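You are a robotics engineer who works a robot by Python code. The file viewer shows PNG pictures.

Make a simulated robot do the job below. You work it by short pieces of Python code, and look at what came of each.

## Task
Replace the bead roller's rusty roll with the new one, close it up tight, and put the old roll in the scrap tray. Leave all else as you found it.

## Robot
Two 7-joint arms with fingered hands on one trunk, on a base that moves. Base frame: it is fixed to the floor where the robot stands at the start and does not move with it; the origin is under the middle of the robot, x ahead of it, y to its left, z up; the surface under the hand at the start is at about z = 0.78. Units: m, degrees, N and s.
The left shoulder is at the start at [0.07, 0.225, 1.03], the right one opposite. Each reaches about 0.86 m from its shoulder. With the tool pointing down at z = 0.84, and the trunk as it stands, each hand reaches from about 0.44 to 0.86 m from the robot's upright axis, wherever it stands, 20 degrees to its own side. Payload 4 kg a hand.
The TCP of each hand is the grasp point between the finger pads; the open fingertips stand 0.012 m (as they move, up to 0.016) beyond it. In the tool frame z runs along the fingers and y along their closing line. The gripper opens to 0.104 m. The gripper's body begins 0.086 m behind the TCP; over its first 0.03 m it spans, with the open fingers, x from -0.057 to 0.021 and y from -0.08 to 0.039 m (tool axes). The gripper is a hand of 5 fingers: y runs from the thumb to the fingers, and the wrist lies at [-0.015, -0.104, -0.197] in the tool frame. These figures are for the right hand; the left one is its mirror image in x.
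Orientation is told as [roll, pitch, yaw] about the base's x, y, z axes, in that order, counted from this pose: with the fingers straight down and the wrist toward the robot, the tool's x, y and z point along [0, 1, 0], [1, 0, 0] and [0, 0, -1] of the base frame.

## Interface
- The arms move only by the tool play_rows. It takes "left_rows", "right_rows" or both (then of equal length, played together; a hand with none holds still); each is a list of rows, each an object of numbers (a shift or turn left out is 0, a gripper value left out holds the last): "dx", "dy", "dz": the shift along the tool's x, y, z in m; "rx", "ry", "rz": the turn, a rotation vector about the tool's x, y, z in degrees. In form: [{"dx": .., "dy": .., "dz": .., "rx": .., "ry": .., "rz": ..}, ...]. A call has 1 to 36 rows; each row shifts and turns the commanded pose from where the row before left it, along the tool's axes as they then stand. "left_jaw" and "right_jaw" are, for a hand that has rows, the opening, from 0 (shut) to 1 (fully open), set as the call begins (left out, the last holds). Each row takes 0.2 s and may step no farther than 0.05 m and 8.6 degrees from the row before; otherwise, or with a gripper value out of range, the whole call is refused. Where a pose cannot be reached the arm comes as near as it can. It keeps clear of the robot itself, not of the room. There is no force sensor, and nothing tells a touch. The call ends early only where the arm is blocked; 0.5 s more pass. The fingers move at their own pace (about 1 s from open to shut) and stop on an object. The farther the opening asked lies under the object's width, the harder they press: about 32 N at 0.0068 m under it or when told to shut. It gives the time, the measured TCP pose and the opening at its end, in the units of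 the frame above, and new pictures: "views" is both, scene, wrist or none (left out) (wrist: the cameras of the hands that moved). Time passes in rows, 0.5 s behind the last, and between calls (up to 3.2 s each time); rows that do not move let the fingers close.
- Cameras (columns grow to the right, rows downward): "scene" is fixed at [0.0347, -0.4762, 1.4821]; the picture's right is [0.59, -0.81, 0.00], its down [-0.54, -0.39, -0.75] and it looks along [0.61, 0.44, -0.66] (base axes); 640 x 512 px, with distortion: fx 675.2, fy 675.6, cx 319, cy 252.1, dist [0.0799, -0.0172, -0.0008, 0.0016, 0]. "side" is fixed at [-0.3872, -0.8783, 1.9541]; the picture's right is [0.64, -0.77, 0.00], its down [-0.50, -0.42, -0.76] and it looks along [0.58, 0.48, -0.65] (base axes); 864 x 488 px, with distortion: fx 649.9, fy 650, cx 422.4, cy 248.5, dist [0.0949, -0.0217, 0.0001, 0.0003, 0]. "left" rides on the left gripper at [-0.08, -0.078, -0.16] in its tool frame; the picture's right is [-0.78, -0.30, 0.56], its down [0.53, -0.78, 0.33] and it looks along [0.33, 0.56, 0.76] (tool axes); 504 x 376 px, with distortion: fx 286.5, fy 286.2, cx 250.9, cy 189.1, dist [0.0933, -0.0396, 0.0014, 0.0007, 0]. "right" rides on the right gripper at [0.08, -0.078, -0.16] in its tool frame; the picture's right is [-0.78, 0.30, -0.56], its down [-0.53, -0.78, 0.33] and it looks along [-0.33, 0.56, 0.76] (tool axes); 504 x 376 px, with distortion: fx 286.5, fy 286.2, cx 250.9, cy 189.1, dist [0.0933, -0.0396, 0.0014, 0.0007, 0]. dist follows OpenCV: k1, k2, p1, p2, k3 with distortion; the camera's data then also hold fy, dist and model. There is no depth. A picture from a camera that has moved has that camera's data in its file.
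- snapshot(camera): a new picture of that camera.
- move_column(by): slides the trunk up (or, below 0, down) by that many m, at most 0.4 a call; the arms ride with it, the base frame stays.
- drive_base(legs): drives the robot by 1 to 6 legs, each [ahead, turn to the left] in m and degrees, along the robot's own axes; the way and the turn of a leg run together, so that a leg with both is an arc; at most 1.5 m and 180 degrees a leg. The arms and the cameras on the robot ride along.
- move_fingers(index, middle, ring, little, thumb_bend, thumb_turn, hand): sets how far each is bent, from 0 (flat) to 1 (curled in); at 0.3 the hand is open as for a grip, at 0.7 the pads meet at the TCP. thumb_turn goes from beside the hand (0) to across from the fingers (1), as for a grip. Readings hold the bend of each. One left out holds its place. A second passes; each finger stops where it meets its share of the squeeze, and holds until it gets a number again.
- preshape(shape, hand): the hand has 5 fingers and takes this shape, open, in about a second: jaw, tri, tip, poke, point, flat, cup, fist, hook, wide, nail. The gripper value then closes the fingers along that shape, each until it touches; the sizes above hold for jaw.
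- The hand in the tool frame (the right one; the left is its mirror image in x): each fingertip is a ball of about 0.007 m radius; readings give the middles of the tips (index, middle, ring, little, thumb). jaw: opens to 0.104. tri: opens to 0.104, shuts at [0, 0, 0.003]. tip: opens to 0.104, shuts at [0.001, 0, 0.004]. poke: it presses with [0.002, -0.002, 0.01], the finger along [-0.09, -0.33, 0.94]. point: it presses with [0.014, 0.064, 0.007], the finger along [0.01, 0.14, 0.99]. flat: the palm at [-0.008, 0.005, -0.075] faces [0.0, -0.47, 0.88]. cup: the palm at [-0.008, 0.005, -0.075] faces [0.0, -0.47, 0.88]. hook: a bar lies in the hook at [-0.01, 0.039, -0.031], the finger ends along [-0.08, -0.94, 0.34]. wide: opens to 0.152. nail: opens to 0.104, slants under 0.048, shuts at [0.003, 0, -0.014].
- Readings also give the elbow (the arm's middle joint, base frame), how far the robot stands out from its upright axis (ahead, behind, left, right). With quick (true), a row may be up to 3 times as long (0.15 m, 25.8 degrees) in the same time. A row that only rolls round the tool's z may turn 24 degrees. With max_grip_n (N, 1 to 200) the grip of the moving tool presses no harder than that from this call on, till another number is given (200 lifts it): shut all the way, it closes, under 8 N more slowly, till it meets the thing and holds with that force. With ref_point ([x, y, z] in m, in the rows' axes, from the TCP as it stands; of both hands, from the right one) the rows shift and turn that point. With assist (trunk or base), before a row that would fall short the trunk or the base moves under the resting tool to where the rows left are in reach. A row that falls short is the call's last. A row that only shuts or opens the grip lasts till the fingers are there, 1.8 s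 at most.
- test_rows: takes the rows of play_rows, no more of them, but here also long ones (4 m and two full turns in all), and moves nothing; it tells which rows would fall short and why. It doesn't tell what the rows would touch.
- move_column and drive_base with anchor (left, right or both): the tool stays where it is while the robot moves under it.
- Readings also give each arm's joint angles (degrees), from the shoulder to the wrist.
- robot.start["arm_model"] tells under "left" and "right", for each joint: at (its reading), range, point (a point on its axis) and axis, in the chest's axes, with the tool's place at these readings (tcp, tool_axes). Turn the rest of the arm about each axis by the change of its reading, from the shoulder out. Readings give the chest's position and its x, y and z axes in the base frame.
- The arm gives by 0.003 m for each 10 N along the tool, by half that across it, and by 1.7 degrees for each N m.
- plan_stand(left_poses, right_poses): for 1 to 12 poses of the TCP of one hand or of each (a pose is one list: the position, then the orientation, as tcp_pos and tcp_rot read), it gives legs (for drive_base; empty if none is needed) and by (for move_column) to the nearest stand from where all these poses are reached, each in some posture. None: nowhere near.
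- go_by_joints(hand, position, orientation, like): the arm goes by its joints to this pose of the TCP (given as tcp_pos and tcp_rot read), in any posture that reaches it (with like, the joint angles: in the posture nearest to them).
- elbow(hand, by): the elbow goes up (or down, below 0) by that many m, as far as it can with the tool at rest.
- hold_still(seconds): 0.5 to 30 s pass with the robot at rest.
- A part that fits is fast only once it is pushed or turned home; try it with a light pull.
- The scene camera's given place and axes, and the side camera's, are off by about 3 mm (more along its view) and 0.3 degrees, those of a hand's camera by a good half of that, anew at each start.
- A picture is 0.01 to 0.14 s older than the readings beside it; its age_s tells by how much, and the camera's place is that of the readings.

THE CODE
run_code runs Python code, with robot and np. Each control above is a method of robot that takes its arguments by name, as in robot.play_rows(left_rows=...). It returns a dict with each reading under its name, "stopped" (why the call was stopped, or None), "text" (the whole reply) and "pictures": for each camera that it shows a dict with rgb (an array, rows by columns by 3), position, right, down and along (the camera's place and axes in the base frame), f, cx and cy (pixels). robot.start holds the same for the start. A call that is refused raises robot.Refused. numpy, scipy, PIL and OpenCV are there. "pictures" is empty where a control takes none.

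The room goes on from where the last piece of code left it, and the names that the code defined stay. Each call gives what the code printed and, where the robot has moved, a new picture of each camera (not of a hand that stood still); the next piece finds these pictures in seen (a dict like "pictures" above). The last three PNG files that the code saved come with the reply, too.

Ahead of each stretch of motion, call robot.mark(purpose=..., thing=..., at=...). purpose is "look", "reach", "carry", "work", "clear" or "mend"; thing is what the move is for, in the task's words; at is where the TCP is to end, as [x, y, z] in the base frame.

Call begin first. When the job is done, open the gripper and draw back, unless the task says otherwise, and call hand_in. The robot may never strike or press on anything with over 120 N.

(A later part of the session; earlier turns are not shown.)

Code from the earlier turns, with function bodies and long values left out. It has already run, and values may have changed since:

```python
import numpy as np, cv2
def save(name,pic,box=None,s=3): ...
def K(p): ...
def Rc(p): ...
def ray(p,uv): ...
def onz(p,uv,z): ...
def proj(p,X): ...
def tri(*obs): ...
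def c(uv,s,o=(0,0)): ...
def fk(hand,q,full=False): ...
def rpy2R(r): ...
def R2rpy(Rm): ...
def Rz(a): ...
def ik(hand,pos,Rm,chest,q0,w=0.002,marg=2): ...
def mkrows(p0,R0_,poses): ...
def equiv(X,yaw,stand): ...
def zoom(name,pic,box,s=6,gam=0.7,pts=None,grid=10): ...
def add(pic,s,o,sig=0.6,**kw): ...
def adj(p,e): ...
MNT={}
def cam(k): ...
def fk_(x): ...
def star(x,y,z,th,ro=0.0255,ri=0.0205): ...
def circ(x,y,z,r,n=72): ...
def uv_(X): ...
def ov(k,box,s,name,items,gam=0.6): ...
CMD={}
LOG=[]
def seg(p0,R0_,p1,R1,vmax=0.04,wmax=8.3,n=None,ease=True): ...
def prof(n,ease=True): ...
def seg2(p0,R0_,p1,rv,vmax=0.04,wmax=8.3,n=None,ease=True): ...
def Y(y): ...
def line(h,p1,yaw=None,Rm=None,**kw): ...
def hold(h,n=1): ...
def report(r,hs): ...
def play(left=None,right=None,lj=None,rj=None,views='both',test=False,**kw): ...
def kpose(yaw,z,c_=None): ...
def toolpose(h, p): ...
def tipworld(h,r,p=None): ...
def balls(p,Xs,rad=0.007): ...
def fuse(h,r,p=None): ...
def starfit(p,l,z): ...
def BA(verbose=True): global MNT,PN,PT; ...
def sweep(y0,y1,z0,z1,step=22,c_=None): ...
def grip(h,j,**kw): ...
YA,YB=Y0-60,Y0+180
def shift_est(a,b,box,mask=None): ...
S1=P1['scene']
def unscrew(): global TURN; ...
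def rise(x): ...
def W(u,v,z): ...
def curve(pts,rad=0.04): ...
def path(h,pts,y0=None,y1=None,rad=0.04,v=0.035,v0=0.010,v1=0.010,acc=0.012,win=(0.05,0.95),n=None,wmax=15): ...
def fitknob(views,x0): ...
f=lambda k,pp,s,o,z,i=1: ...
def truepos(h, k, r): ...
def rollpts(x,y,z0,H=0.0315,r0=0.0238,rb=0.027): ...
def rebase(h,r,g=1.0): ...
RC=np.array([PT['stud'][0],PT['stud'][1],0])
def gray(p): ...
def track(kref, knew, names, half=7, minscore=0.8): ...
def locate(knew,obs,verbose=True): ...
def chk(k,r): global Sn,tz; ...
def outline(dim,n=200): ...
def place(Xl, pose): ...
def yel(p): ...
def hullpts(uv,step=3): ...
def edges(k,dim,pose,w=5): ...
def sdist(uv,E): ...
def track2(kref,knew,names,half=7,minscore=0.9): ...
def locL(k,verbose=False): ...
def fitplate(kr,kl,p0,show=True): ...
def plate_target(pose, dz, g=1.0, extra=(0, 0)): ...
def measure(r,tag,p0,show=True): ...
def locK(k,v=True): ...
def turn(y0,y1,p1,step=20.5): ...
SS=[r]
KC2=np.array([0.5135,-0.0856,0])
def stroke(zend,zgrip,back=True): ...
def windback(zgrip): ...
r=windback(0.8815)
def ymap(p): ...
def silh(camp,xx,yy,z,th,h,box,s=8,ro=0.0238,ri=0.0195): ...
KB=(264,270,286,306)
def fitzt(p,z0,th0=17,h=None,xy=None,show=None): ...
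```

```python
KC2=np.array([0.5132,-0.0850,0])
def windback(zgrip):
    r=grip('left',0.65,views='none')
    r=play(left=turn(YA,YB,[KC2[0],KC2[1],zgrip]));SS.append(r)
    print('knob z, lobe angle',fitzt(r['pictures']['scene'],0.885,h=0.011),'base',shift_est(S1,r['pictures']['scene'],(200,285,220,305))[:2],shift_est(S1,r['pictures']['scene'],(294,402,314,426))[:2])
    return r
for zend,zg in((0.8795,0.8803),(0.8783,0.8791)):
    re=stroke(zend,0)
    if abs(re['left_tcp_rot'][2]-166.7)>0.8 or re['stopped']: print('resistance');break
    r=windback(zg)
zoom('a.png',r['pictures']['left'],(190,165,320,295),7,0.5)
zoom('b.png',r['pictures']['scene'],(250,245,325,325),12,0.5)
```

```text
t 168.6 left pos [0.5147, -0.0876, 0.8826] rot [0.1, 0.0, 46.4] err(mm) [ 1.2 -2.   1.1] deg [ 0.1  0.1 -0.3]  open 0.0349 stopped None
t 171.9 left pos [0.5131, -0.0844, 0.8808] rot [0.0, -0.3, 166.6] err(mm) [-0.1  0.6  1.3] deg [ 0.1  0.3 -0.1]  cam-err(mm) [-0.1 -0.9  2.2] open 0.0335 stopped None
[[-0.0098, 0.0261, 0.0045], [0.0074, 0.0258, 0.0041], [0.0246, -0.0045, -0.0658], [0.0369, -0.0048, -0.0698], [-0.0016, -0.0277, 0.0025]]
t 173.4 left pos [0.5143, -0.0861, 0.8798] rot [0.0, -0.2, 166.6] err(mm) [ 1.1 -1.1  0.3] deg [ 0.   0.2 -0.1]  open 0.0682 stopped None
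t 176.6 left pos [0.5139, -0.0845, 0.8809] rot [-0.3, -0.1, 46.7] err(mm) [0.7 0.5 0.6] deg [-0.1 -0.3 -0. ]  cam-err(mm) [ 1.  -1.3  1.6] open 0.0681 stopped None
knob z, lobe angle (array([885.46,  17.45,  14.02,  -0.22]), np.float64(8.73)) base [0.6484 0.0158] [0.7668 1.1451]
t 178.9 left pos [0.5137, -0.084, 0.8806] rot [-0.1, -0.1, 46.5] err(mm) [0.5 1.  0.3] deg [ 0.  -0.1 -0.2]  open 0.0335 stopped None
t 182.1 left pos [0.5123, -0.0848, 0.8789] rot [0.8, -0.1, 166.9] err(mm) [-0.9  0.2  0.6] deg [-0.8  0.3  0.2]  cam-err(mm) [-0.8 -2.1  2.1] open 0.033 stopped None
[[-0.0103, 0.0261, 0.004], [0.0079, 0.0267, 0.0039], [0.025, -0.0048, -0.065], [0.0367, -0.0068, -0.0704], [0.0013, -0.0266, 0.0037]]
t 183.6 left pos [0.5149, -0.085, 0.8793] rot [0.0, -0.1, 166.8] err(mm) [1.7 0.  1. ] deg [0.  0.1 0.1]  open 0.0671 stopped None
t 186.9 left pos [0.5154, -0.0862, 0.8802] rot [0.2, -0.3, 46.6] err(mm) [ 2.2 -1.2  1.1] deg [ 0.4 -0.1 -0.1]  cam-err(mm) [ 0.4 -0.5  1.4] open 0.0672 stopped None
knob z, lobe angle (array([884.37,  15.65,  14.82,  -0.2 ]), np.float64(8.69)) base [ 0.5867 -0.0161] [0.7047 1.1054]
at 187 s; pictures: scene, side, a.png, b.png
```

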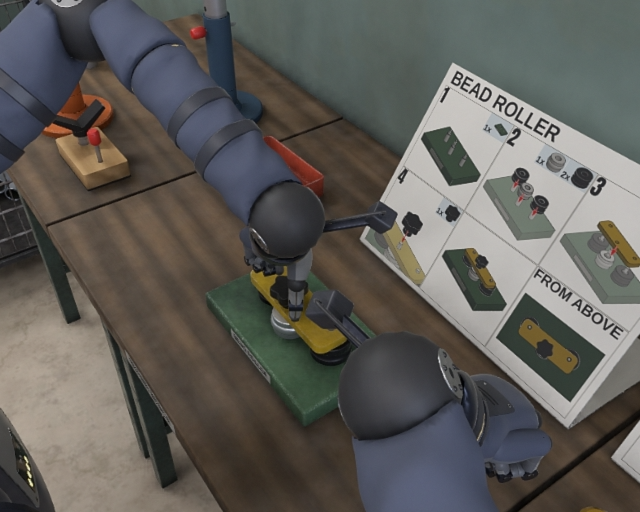

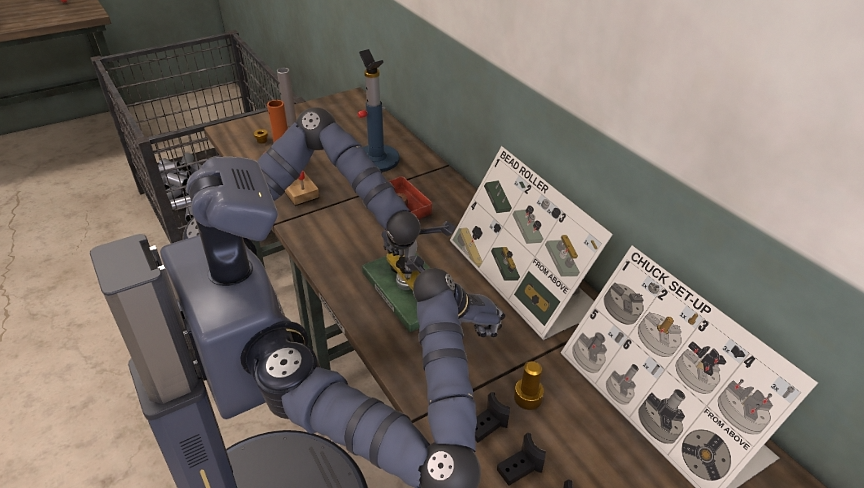

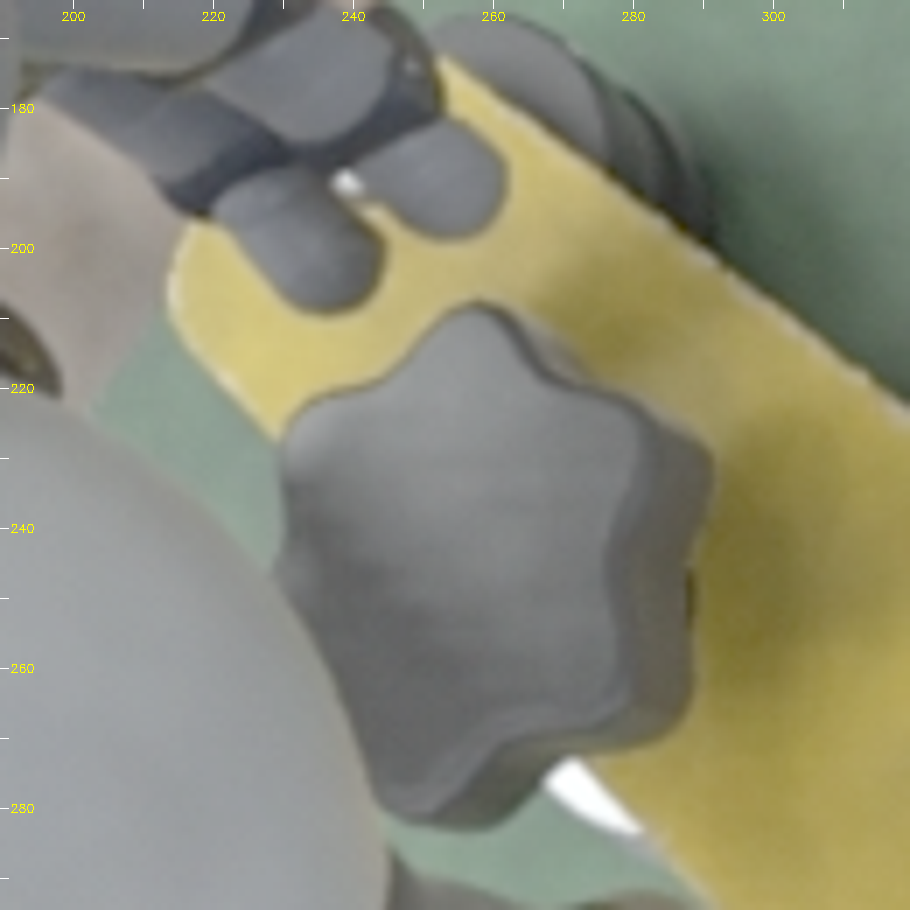

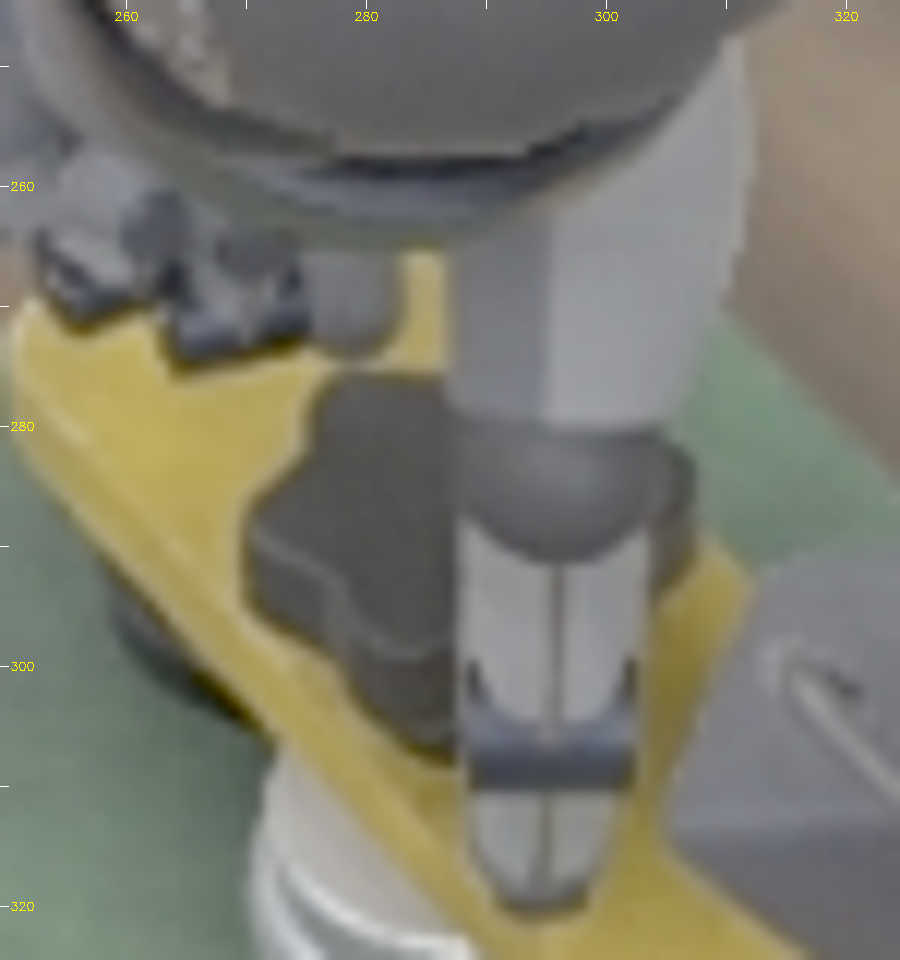

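```python
re=stroke(0.8772,0)
if abs(re['left_tcp_rot'][2]-166.7)>0.8 or re['stopped']: print('resistance')
else:
    r=windback(0.8780)
    zoom('a.png',r['pictures']['left'],(190,165,320,295),7,0.5)
    zoom('b.png',r['pictures']['scene'],(250,245,325,325),12,0.5)
for rr,cm in LOG[::3]:
    if 'scene' in rr['pictures']: print(rr['time'],shift_est(S1,rr['pictures']['scene'],(200,285,220,305))[:2].round(2),shift_est(S1,rr['pictures']['scene'],(294,402,314,426))[:2].round(2),shift_est(S1,rr['pictures']['scene'],(226,326,276,386))[:2].round(2))
```

```text
t 188.6 left pos [0.5154, -0.0865, 0.8799] rot [0.1, -0.2, 46.4] err(mm) [ 2.2 -1.5  0.8] deg [ 0.2 -0.1 -0.3]  open 0.036 stopped None
t 191.9 left pos [0.513, -0.0859, 0.8779] rot [0.5, -0.2, 166.2] err(mm) [-0.2 -0.9  0.7] deg [-0.4  0.3 -0.5]  cam-err(mm) [-0.9 -1.4  2.1] open 0.0322 stopped None
[[-0.0103, 0.0262, 0.0038], [0.009, 0.0265, 0.0036], [0.0249, -0.0047, -0.0656], [0.0372, -0.0065, -0.0715], [0.0002, -0.0272, 0.0025]]
t 193.4 left pos [0.5146, -0.0852, 0.8762] rot [0.0, 0.1, 166.8] err(mm) [ 1.4 -0.2 -1. ] deg [-0.  -0.1  0.1]  open 0.0674 stopped None
t 196.6 left pos [0.5151, -0.0848, 0.8801] rot [0.0, -0.2, 46.5] err(mm) [1.9 0.2 2.1] deg [ 0.1 -0.1 -0.2]  cam-err(mm) [2.4 0.2 2.5] open 0.0673 stopped None
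knob z, lobe angle (array([883.07,  17.05,  15.33,  -0.04]), np.float64(9.79)) base [ 0.6019 -0.022 ] [0.7314 1.1601]
5.9 [0.16 0.19] [-0.12 -0.27] [-0.01 -0.08]
9.2 [0.29 0.11] [-0.08 -0.24] [ 0.   -0.03]
15.9 [ 0.49 -0.11] [-0.08 -0.18] [0.01 0.16]
30.4 [ 0.6  -0.02] [0.32 0.87] [-0.03 -0.13]
44.8 [ 0.53 -0.06] [-0.11 -0.18] [0.03 0.16]
59.2 [0.65 0.01] [0.32 0.79] [-0.   -0.11]
73.8 [0.41 0.61] [-0.11 -0.37] [ 0.02 -0.08]
77.5 [0.51 0.45] [-0.09 -0.31] [-0.   -0.07]
85.2 [0.44 0.52] [0.53 0.45] [-0.01 -0.05]
93.0 [0.82 0.51] [0.28 0.39] [0.05 0.1 ]
98.9 [0.85 0.47] [0.22 0.38] [ 0.01 -0.  ]
104.7 [0.69 0.38] [ 0.06 -0.23] [ 0.   -0.16]
110.4 [0.66 0.2 ] [ 0.01 -0.22] [-0.05  0.01]
116.8 [0.84 0.56] [0.3  0.55] [0.02 0.03]
120.5 [0.82 0.51] [0.32 0.61] [0.14 0.29]
128.7 [0.49 0.5 ] [-4.95 -6.49] [-0.02  0.02]
132.2 [0.52 0.48] [-13.24 -15.32] [-0.03  0.01]
138.6 [0.46 0.53] [ 0.17 -0.04] [-0.02  0.  ]
146.6 [ 0.6  -0.01] [0.59 0.89] [-0.01 -0.03]
152.0 [ 0.56 -0.01] [0.16 0.04] [-0.01  0.2 ]
166.9 [0.62 0.  ] [0.68 1.19] [-0.02 -0.03]
182.1 [ 0.48 -0.06] [0.19 0.02] [-0.03  0.17]
196.6 [ 0.6  -0.02] [0.73 1.16] [-0.03 -0.05]
at 197 s; pictures: scene, side, a.png, b.png
```

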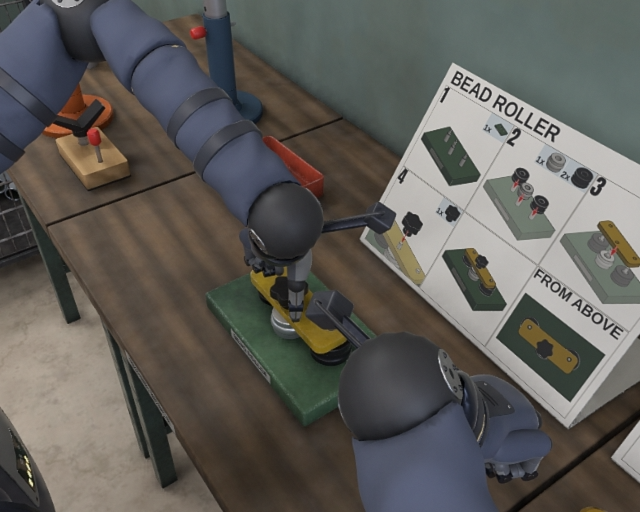

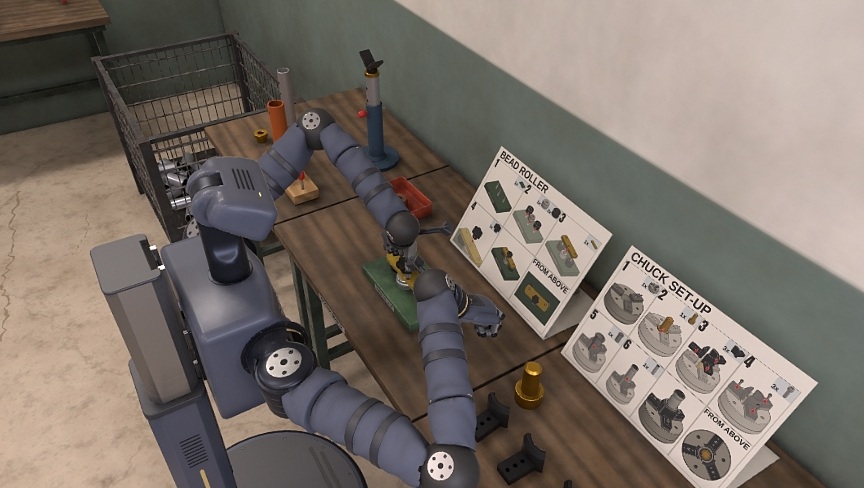

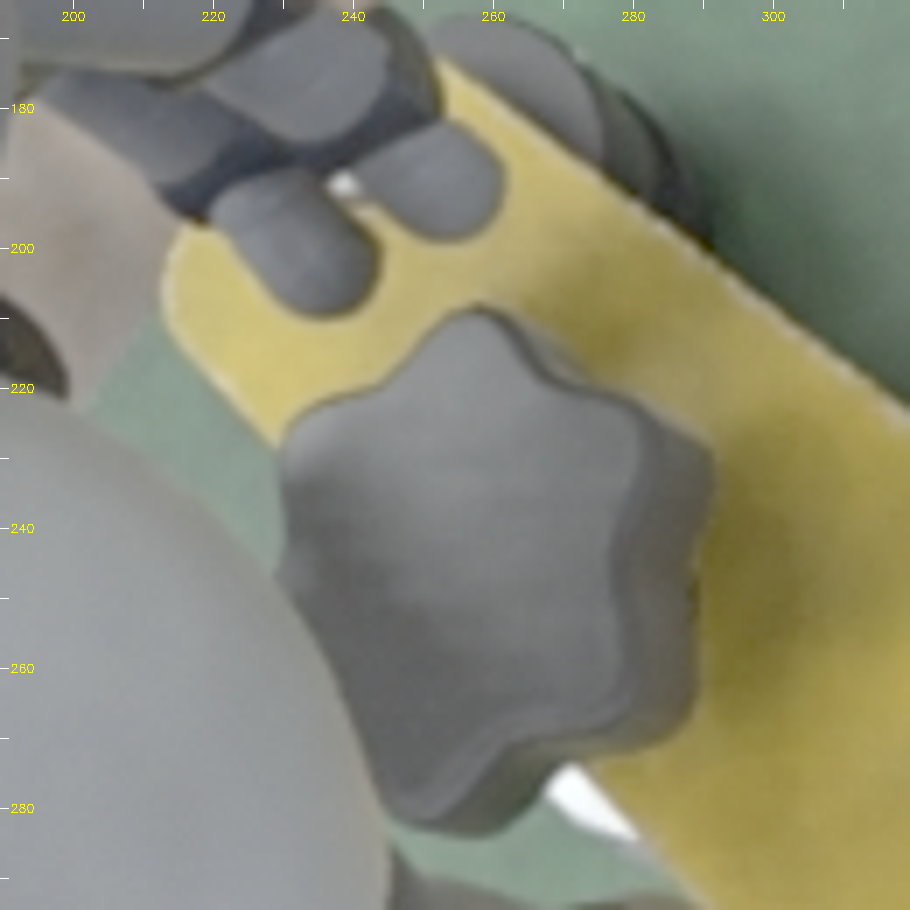

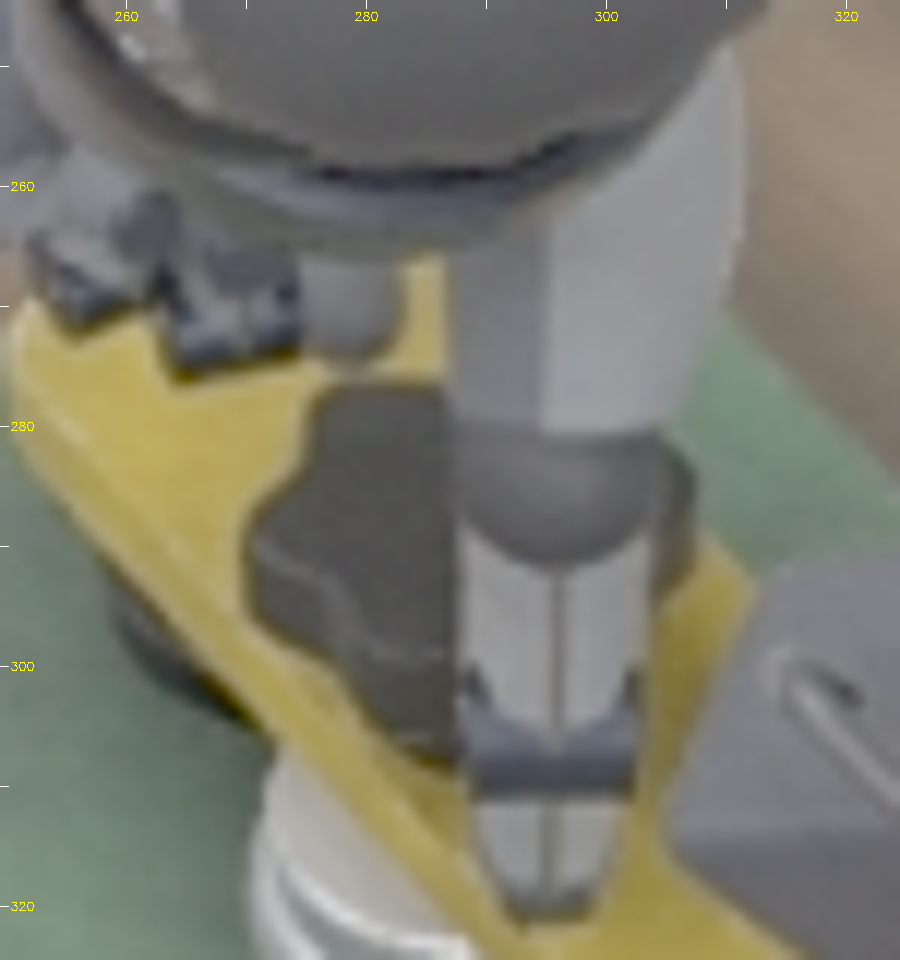

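```python
print('tight ref',fitzt(S1,0.882,h=0.011))
def basechk(r): return shift_est(S1,r['pictures']['scene'],(226,326,276,386))[:2].round(2)
r=play(left=hold('left',2),lj=0.0,views='none')
yw=YB;FS=[]
def more(d,z,step=20.5):
    global yw
    r=play(left=turn(yw,yw-d,[KC2[0],KC2[1],z],step=step));yw-=d;FS.append(r)
    lag=(r['left_tcp_rot'][2]-yw+180)%360-180
    print('turned',YB-yw,'lag',round(lag,2),'base',basechk(r),[r['left_fingertips'][i] for i in(0,1,4)])
    return r,lag
r,lag=more(140,0.8765)
zoom('a.png',r['pictures']['left'],(190,165,320,295),7,0.5)
```

```text
tight ref (array([882.36,  17.66,  14.38,  -0.44]), np.float64(6.69))
t 198.7 left pos [0.5152, -0.0851, 0.8798] rot [0.1, -0.1, 46.2] err(mm) [ 2.  -0.1  1.8] deg [ 0.1  0.  -0.5]  open 0.0325 stopped None
t 200.9 left pos [0.5117, -0.0862, 0.8787] rot [0.3, 0.1, -93.7] err(mm) [-1.5 -1.2  2.2] deg [ 0.1 -0.3 -0.4]  cam-err(mm) [-0.9 -2.2  2.6] open 0.0325 stopped None
turned 140.0 lag -0.44 base [0.   0.11] [[-0.0081, 0.0266, 0.0038], [0.0097, 0.0248, 0.0033], [-0.0013, -0.0272, 0.0027]]
at 201 s; pictures: scene, left, side, a.png
```

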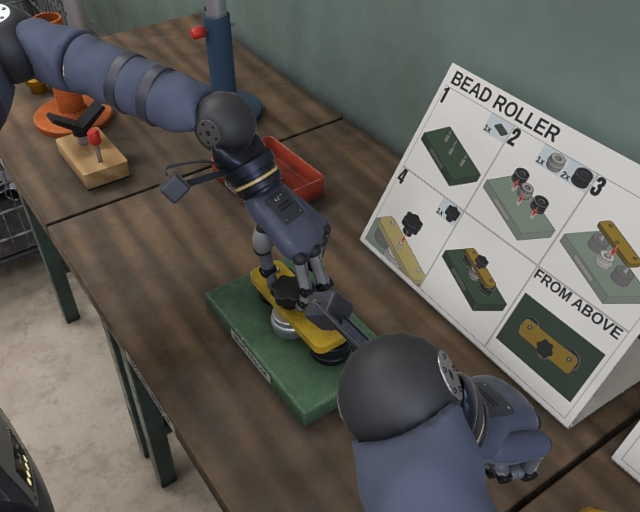

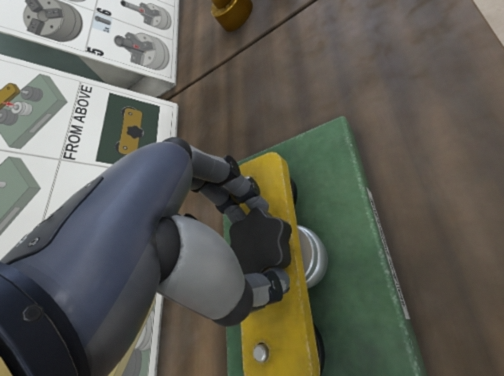

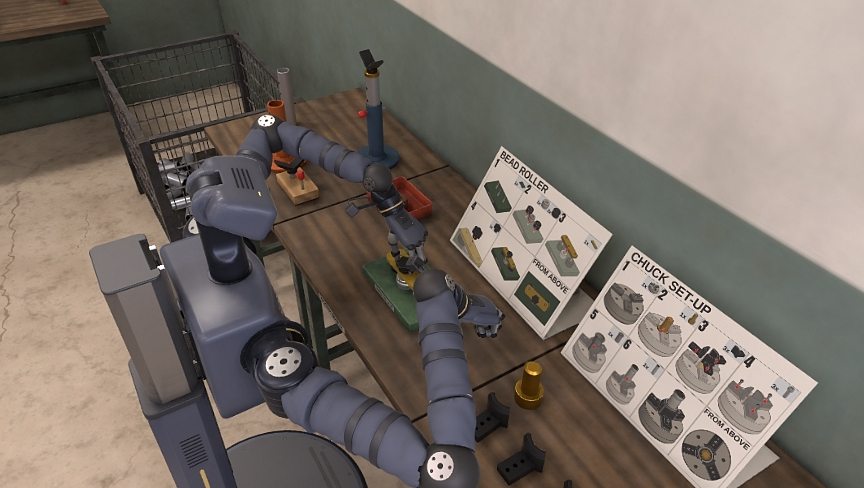

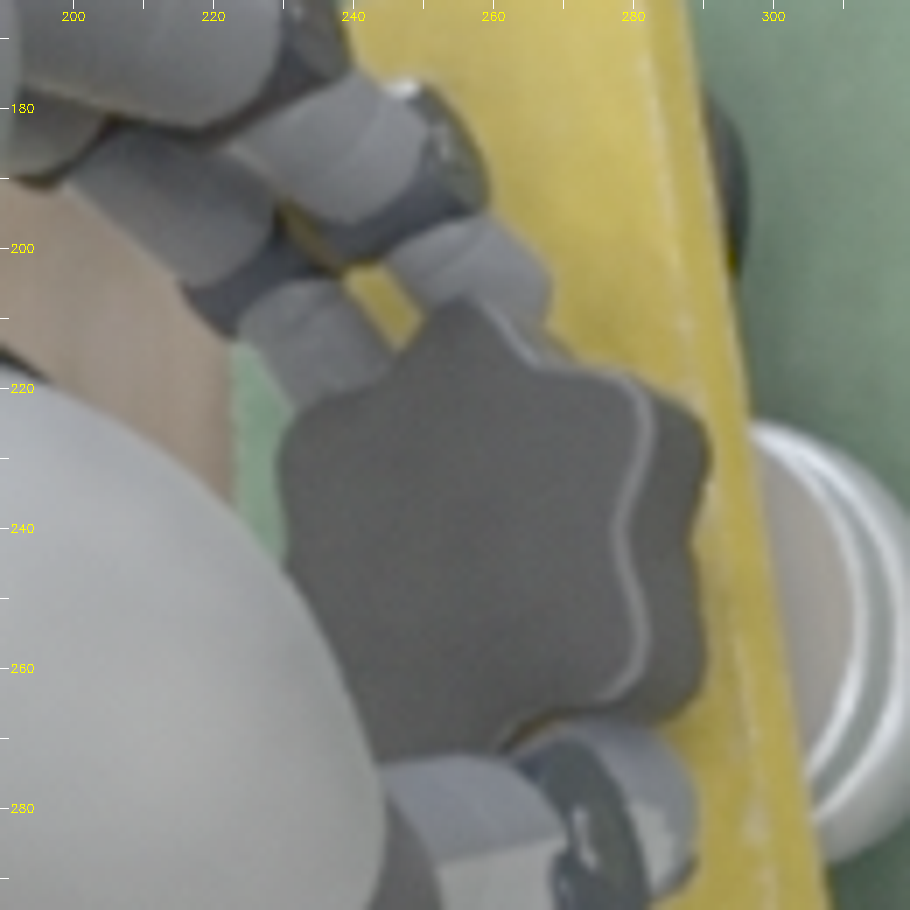

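```python
def inhand(r,ref):
    a=shift_est(ref['pictures']['left'],r['pictures']['left'],(272,212,290,236))[:2];b=shift_est(ref['pictures']['left'],r['pictures']['left'],(274,250,290,266))[:2];return a.round(1),b.round(1)
for i in range(3):
    r,lag=more(30,0.8765)
    ih=inhand(r,FS[-2]);print('in hand',ih)
    if lag>0.35 or np.abs(basechk(r)).max()>0.6 or r['stopped'] or max(abs(ih[0][1]),abs(ih[1][1]))>2.5: break
zoom('a.png',r['pictures']['left'],(190,165,320,295),7,0.5)
```

```text
t 201.8 left pos [0.5118, -0.0858, 0.8781] rot [0.3, -0.2, -123.7] err(mm) [-1.4 -0.8  1.6] deg [-0.3 -0.1 -0.4]  cam-err(mm) [-0.7 -2.9  3.5] open 0.0325 stopped None
turned 170.0 lag -0.44 base [-0.    0.07] [[-0.0088, 0.0262, 0.004], [0.0097, 0.0248, 0.0033], [-0.0012, -0.0264, 0.0029]]
in hand (array([-0.4,  1.5]), array([-0.9,  0.1]))
t 202.7 left pos [0.5129, -0.0851, 0.8774] rot [0.3, -0.3, -153.6] err(mm) [-0.3 -0.1  0.9] deg [-0.4  0.1 -0.3]  cam-err(mm) [-2.4 -1.6  2.8] open 0.0325 stopped None
turned 200.0 lag -0.34 base [-0.04  0.05] [[-0.0088, 0.0262, 0.004], [0.0101, 0.0258, 0.0037], [-0.0003, -0.0264, 0.0031]]
in hand (array([-0.3, -0.5]), array([-0.7, -0.4]))
t 203.6 left pos [0.5125, -0.0837, 0.8777] rot [0.3, -0.2, 176.4] err(mm) [-0.7  1.3  1.2] deg [-0.3  0.2 -0.3]  cam-err(mm) [-1.2  0.3  2. ] open 0.0324 stopped None
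turned 230.0 lag -0.34 base [-0.03  0.19] [[-0.0088, 0.0262, 0.004], [0.0101, 0.0258, 0.0037], [0.0012, -0.0267, 0.003]]
in hand (array([-0.9,  0.4]), array([-0.7,  0.7]))
at 204 s; pictures: scene, left, side, a.png
```

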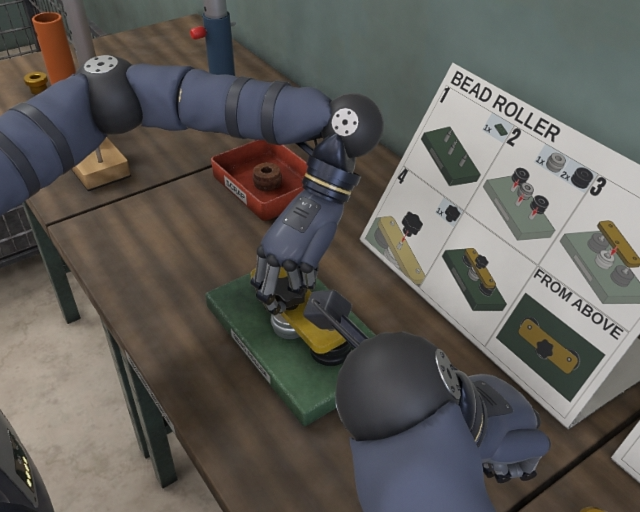

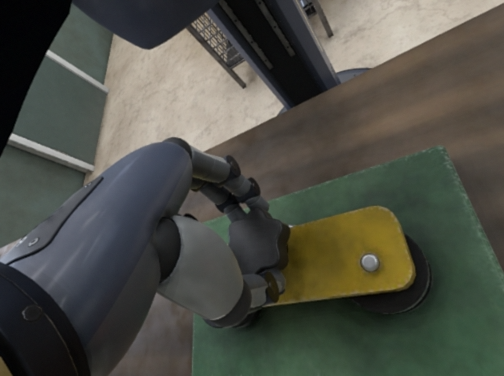

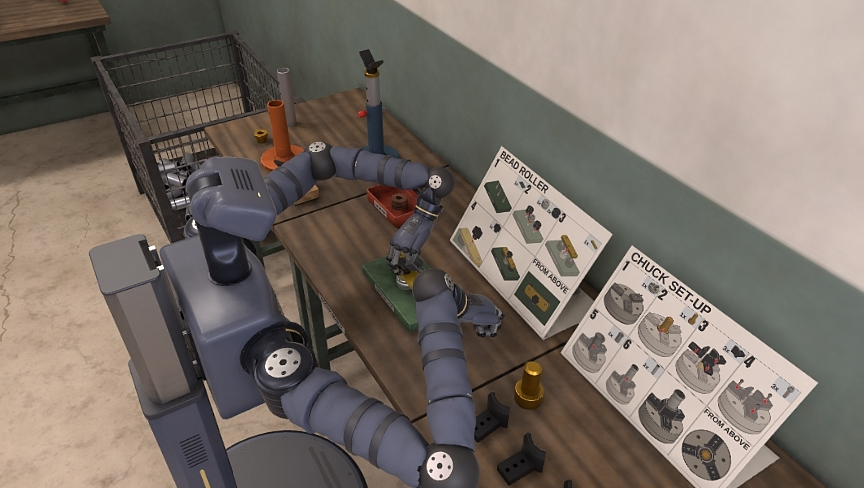

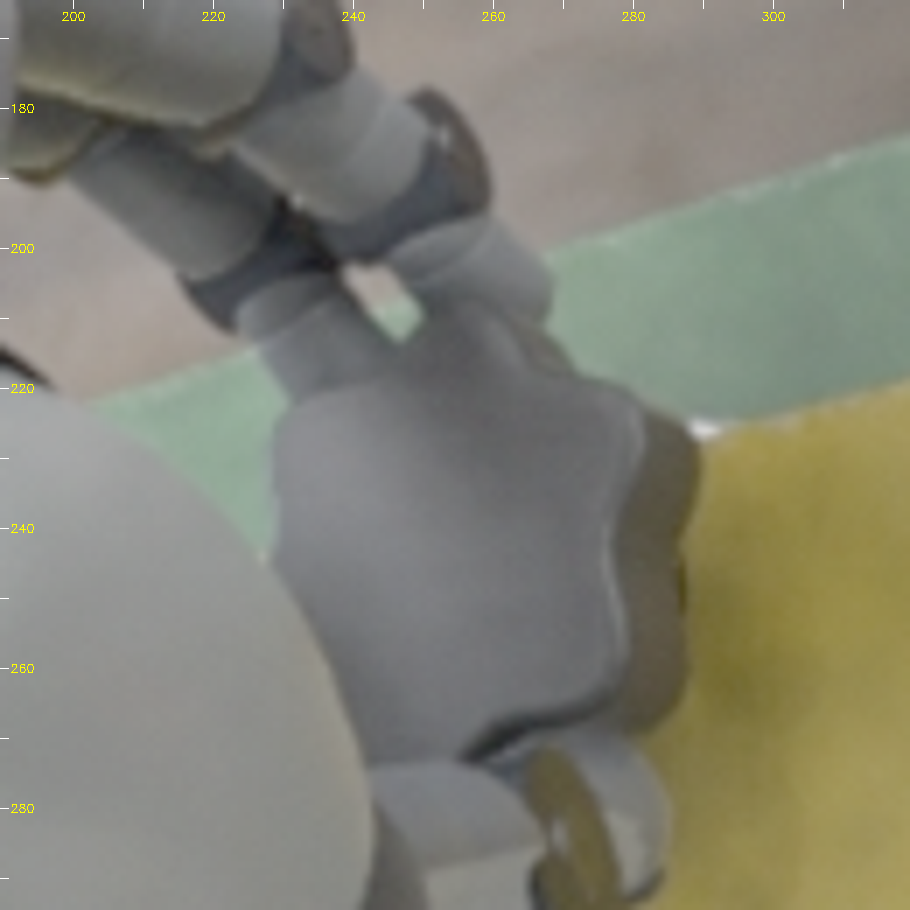

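```python
print({k:v for k,v in r.items() if 'allow' in k or k in('left_joint angles','left_elbow')})
print([j['range'] for j in robot.start['arm_model']['left']['joints']] if 'joints' in robot.start['arm_model']['left'] else robot.start['arm_model']['left'])
play(left=turn(yw,yw-60,[KC2[0],KC2[1],0.8765]),test=True)
zoom('b.png',r['pictures']['scene'],(250,245,325,325),12,0.5)
zoom('c.png',S1,(250,245,325,325),12,0.5)
```

```text
{'left_joint angles': [96.8, 24.6, -92.9, 78.1, 131.7, -102.7, -105.6], 'left_elbow': [0.5146, 0.1896, 1.0669], "left joints allow a turn about the tool's z of": [70.0, -290.0]}
{'at': [66.43, 30.43, -39.43, 116.6, 46.16, -115.17, 52.33], 'range': [[-66.0, 170.0], [-23.0, 147.0], [-147.0, 147.0], [2.0, 144.0], [-164.0, 164.0], [-115.0, 115.0], [-172.0, 172.0]], 'point': [[0.0698, 0.155, 0.0001], [0.0698, 0.225, 0.0001], [0.1481, 0.2752, -0.0341], [0.3427, 0.3812, -0.1021], [0.3807, 0.3143, -0.0363], [0.4199, 0.1633, 0.1054], [0.453, 0.1633, 0.0615]], 'axis': [[0.0, -1.0, 0.0], [0.3997, 0.0, 0.9167], [-0.7904, -0.5064, 0.3446], [0.1048, -0.6661, -0.7385], [-0.1857, 0.7164, -0.6725], [-0.6321, -0.6111, -0.4764], [-0.6019, 0.0, 0.7986]], 'slides': [False, False, False, False, False, False, False], 'tcp': [0.5243, 0.1483, -0.0918], 'tool_axes': [[0.0, 1.0, 0.0], [1.0, 0.0, 0.0001], [0.0001, 0.0, -1.0]]}
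4 rows: every row is in reach
left fingertips at the last pose, as now bent (base frame): [[0.511, -0.058, 0.873], [0.494, -0.067, 0.873], [0.494, -0.1, 0.942], [0.484, -0.107, 0.947], [0.525, -0.11, 0.874]]
at 204 s; pictures: scene, side, b.png, c.png
```

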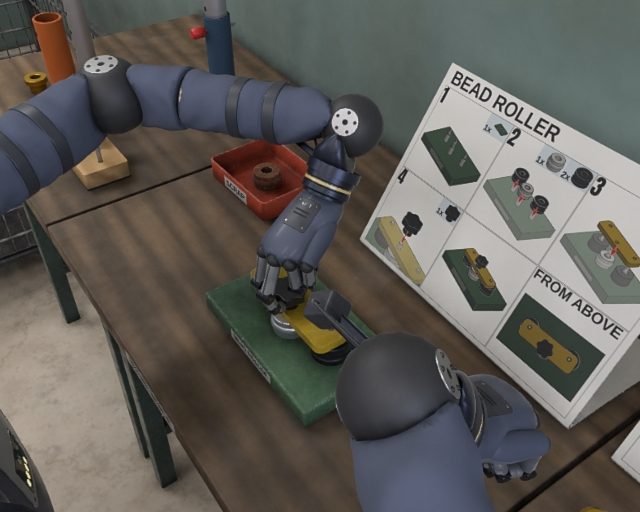

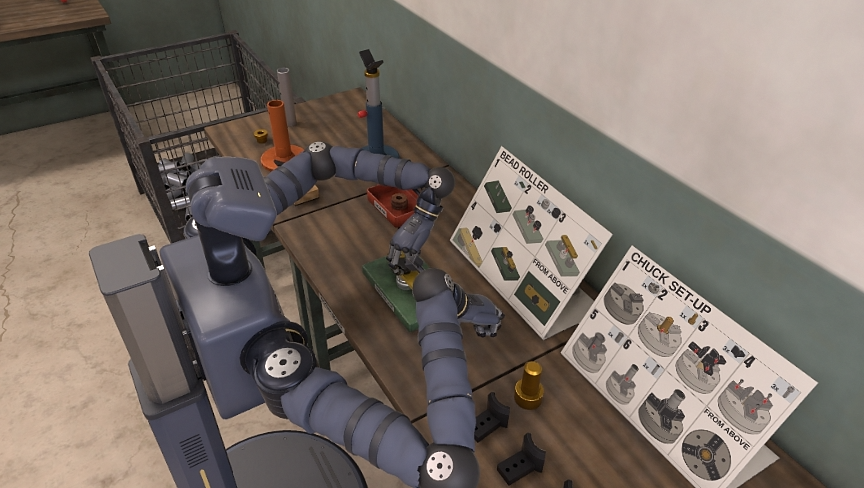

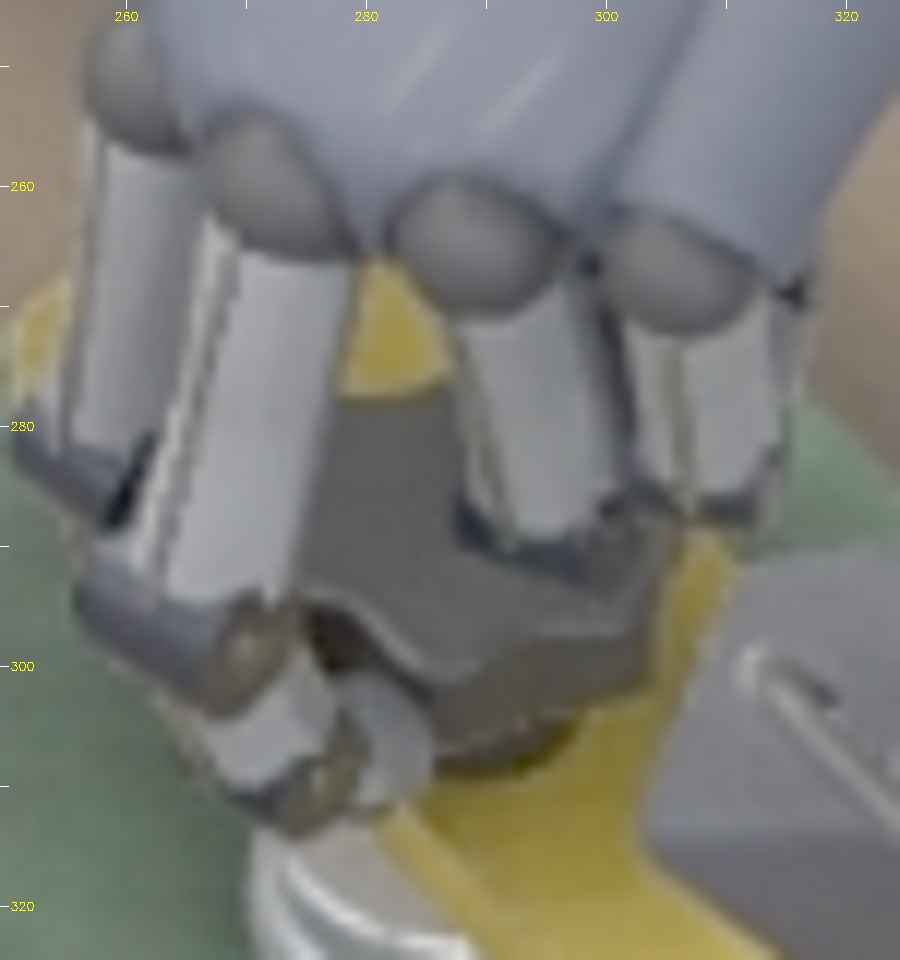

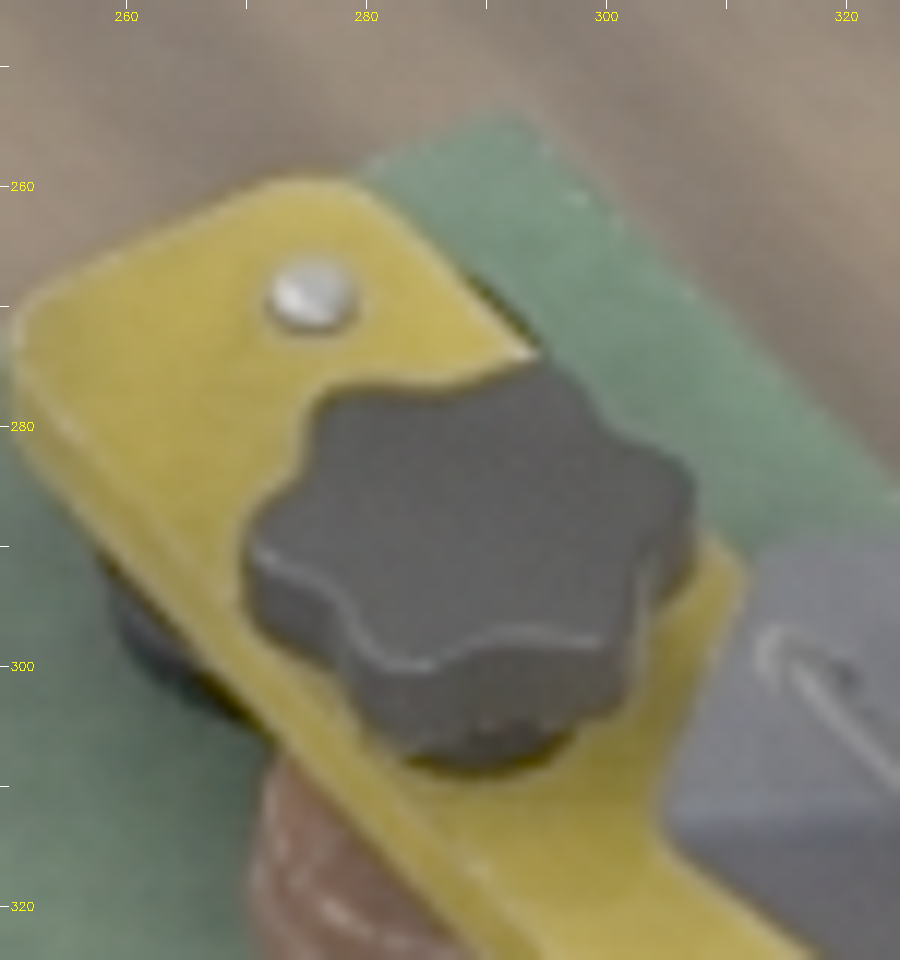

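```python
for d in (25,25):
    r,lag=more(d,0.8765)
    ih=inhand(r,FS[-2]);print('in hand',ih)
    if lag>0.3 or np.abs(basechk(r)).max()>0.6 or r['stopped'] or max(abs(ih[0][1]),abs(ih[1][1]))>2.5: break
zoom('a.png',r['pictures']['left'],(190,165,320,295),7,0.5)
```

```text
t 204.4 left pos [0.5143, -0.0845, 0.8782] rot [0.1, 0.2, 151.3] err(mm) [1.1 0.5 1.7] deg [-0.2 -0.1 -0.4]  cam-err(mm) [1.1 0.5 2.1] open 0.0324 stopped None
turned 255.0 lag -0.44 base [0.04 0.2 ] [[-0.0088, 0.0262, 0.004], [0.0101, 0.0258, 0.0037], [0.0012, -0.0267, 0.003]]
in hand (array([-0. , -0.3]), array([-1.9,  1.1]))
t 205.2 left pos [0.5134, -0.0849, 0.8777] rot [-0.2, 0.1, 126.5] err(mm) [0.2 0.1 1.2] deg [ 0.  -0.2 -0.2]  cam-err(mm) [ 1.5 -0.3  3.1] open 0.0322 stopped None
turned 280.0 lag -0.24 base [-0.07 -0.07] [[-0.0088, 0.0262, 0.004], [0.0068, 0.0263, 0.0043], [0.0012, -0.0267, 0.003]]
in hand (array([0.7, 0.7]), array([1.2, 1.5]))
at 205 s; pictures: scene, left, side, a.png
```

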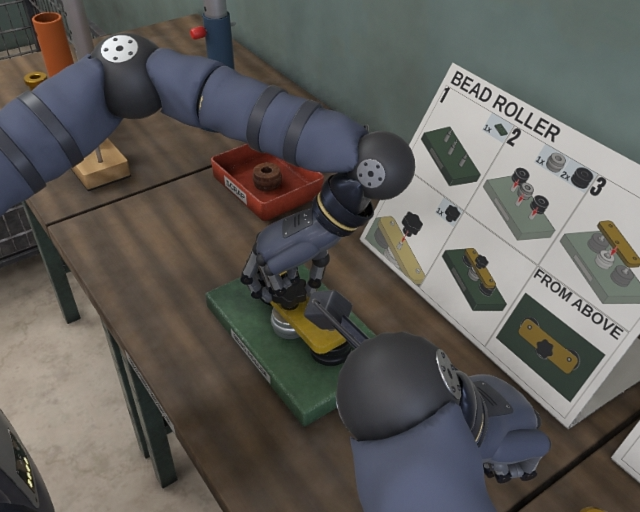

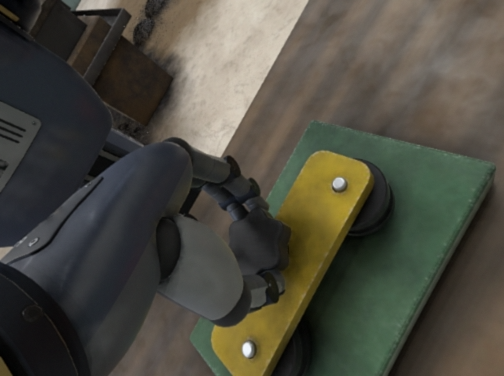

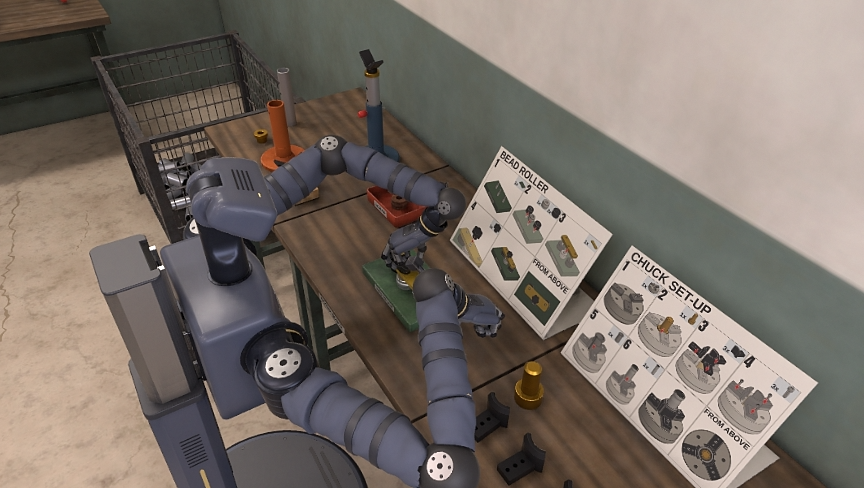

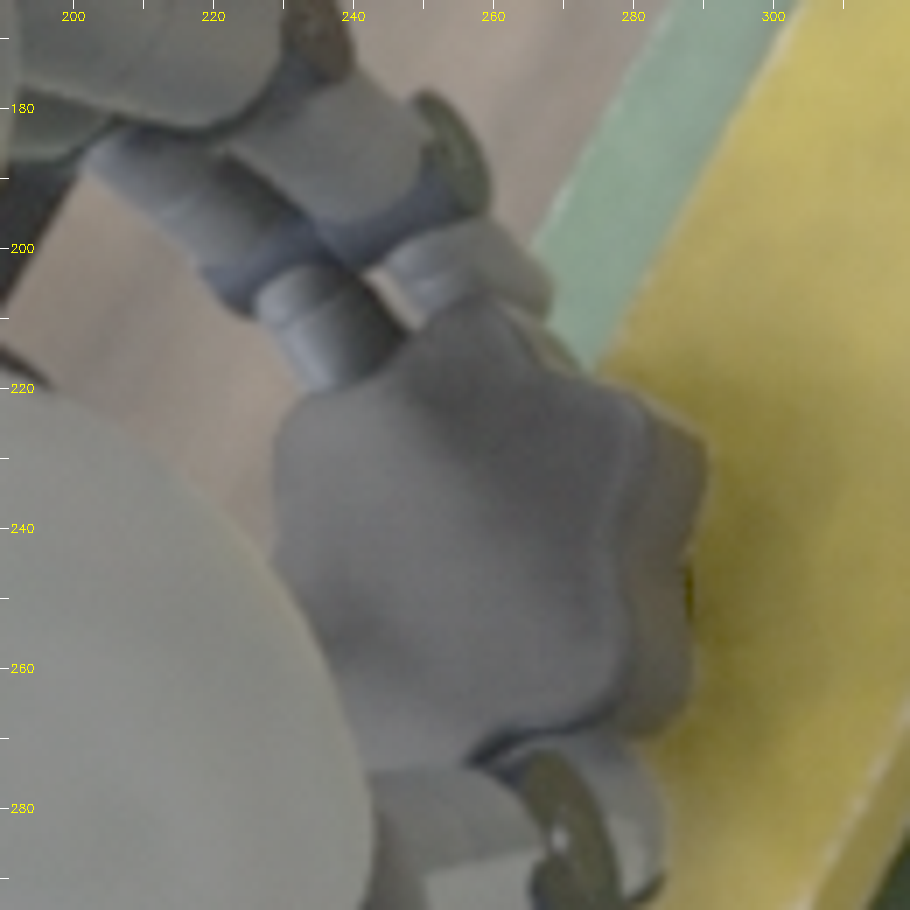

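```python
r=grip('left',0.65,views='scene');ro=r
r=play(left=turn(yw,yw+240,[KC2[0],KC2[1],0.8772]));yw+=240;SS.append(r)
print(yw,'knob z, lobe angle',fitzt(r['pictures']['scene'],0.882,th0=37,h=0.011),basechk(r))
zoom('a.png',r['pictures']['left'],(190,165,320,295),7,0.5)
zoom('b.png',r['pictures']['scene'],(250,245,325,325),12,0.5)
zoom('c.png',ro['pictures']['scene'],(250,245,325,325),12,0.5)
```

```text
t 206.7 left pos [0.5131, -0.0857, 0.8768] rot [-0.3, 0.2, 126.4] err(mm) [-0.1 -0.7  0.3] deg [ 0.  -0.4 -0.3]  open 0.0685 stopped None
t 210.4 left pos [0.5152, -0.0843, 0.8785] rot [0.1, -0.1, 6.6] err(mm) [2.  0.7 1.3] deg [ 0.1 -0.1 -0.1]  cam-err(mm) [1.4 0.1 3.2] open 0.0679 stopped None
6.741200903036429 knob z, lobe angle (array([887.81,  63.83,  31.88, -13.45]), np.float64(6.52)) [-0.   -0.02]
at 210 s; pictures: scene, left, side, a.png, b.png, c.png
```

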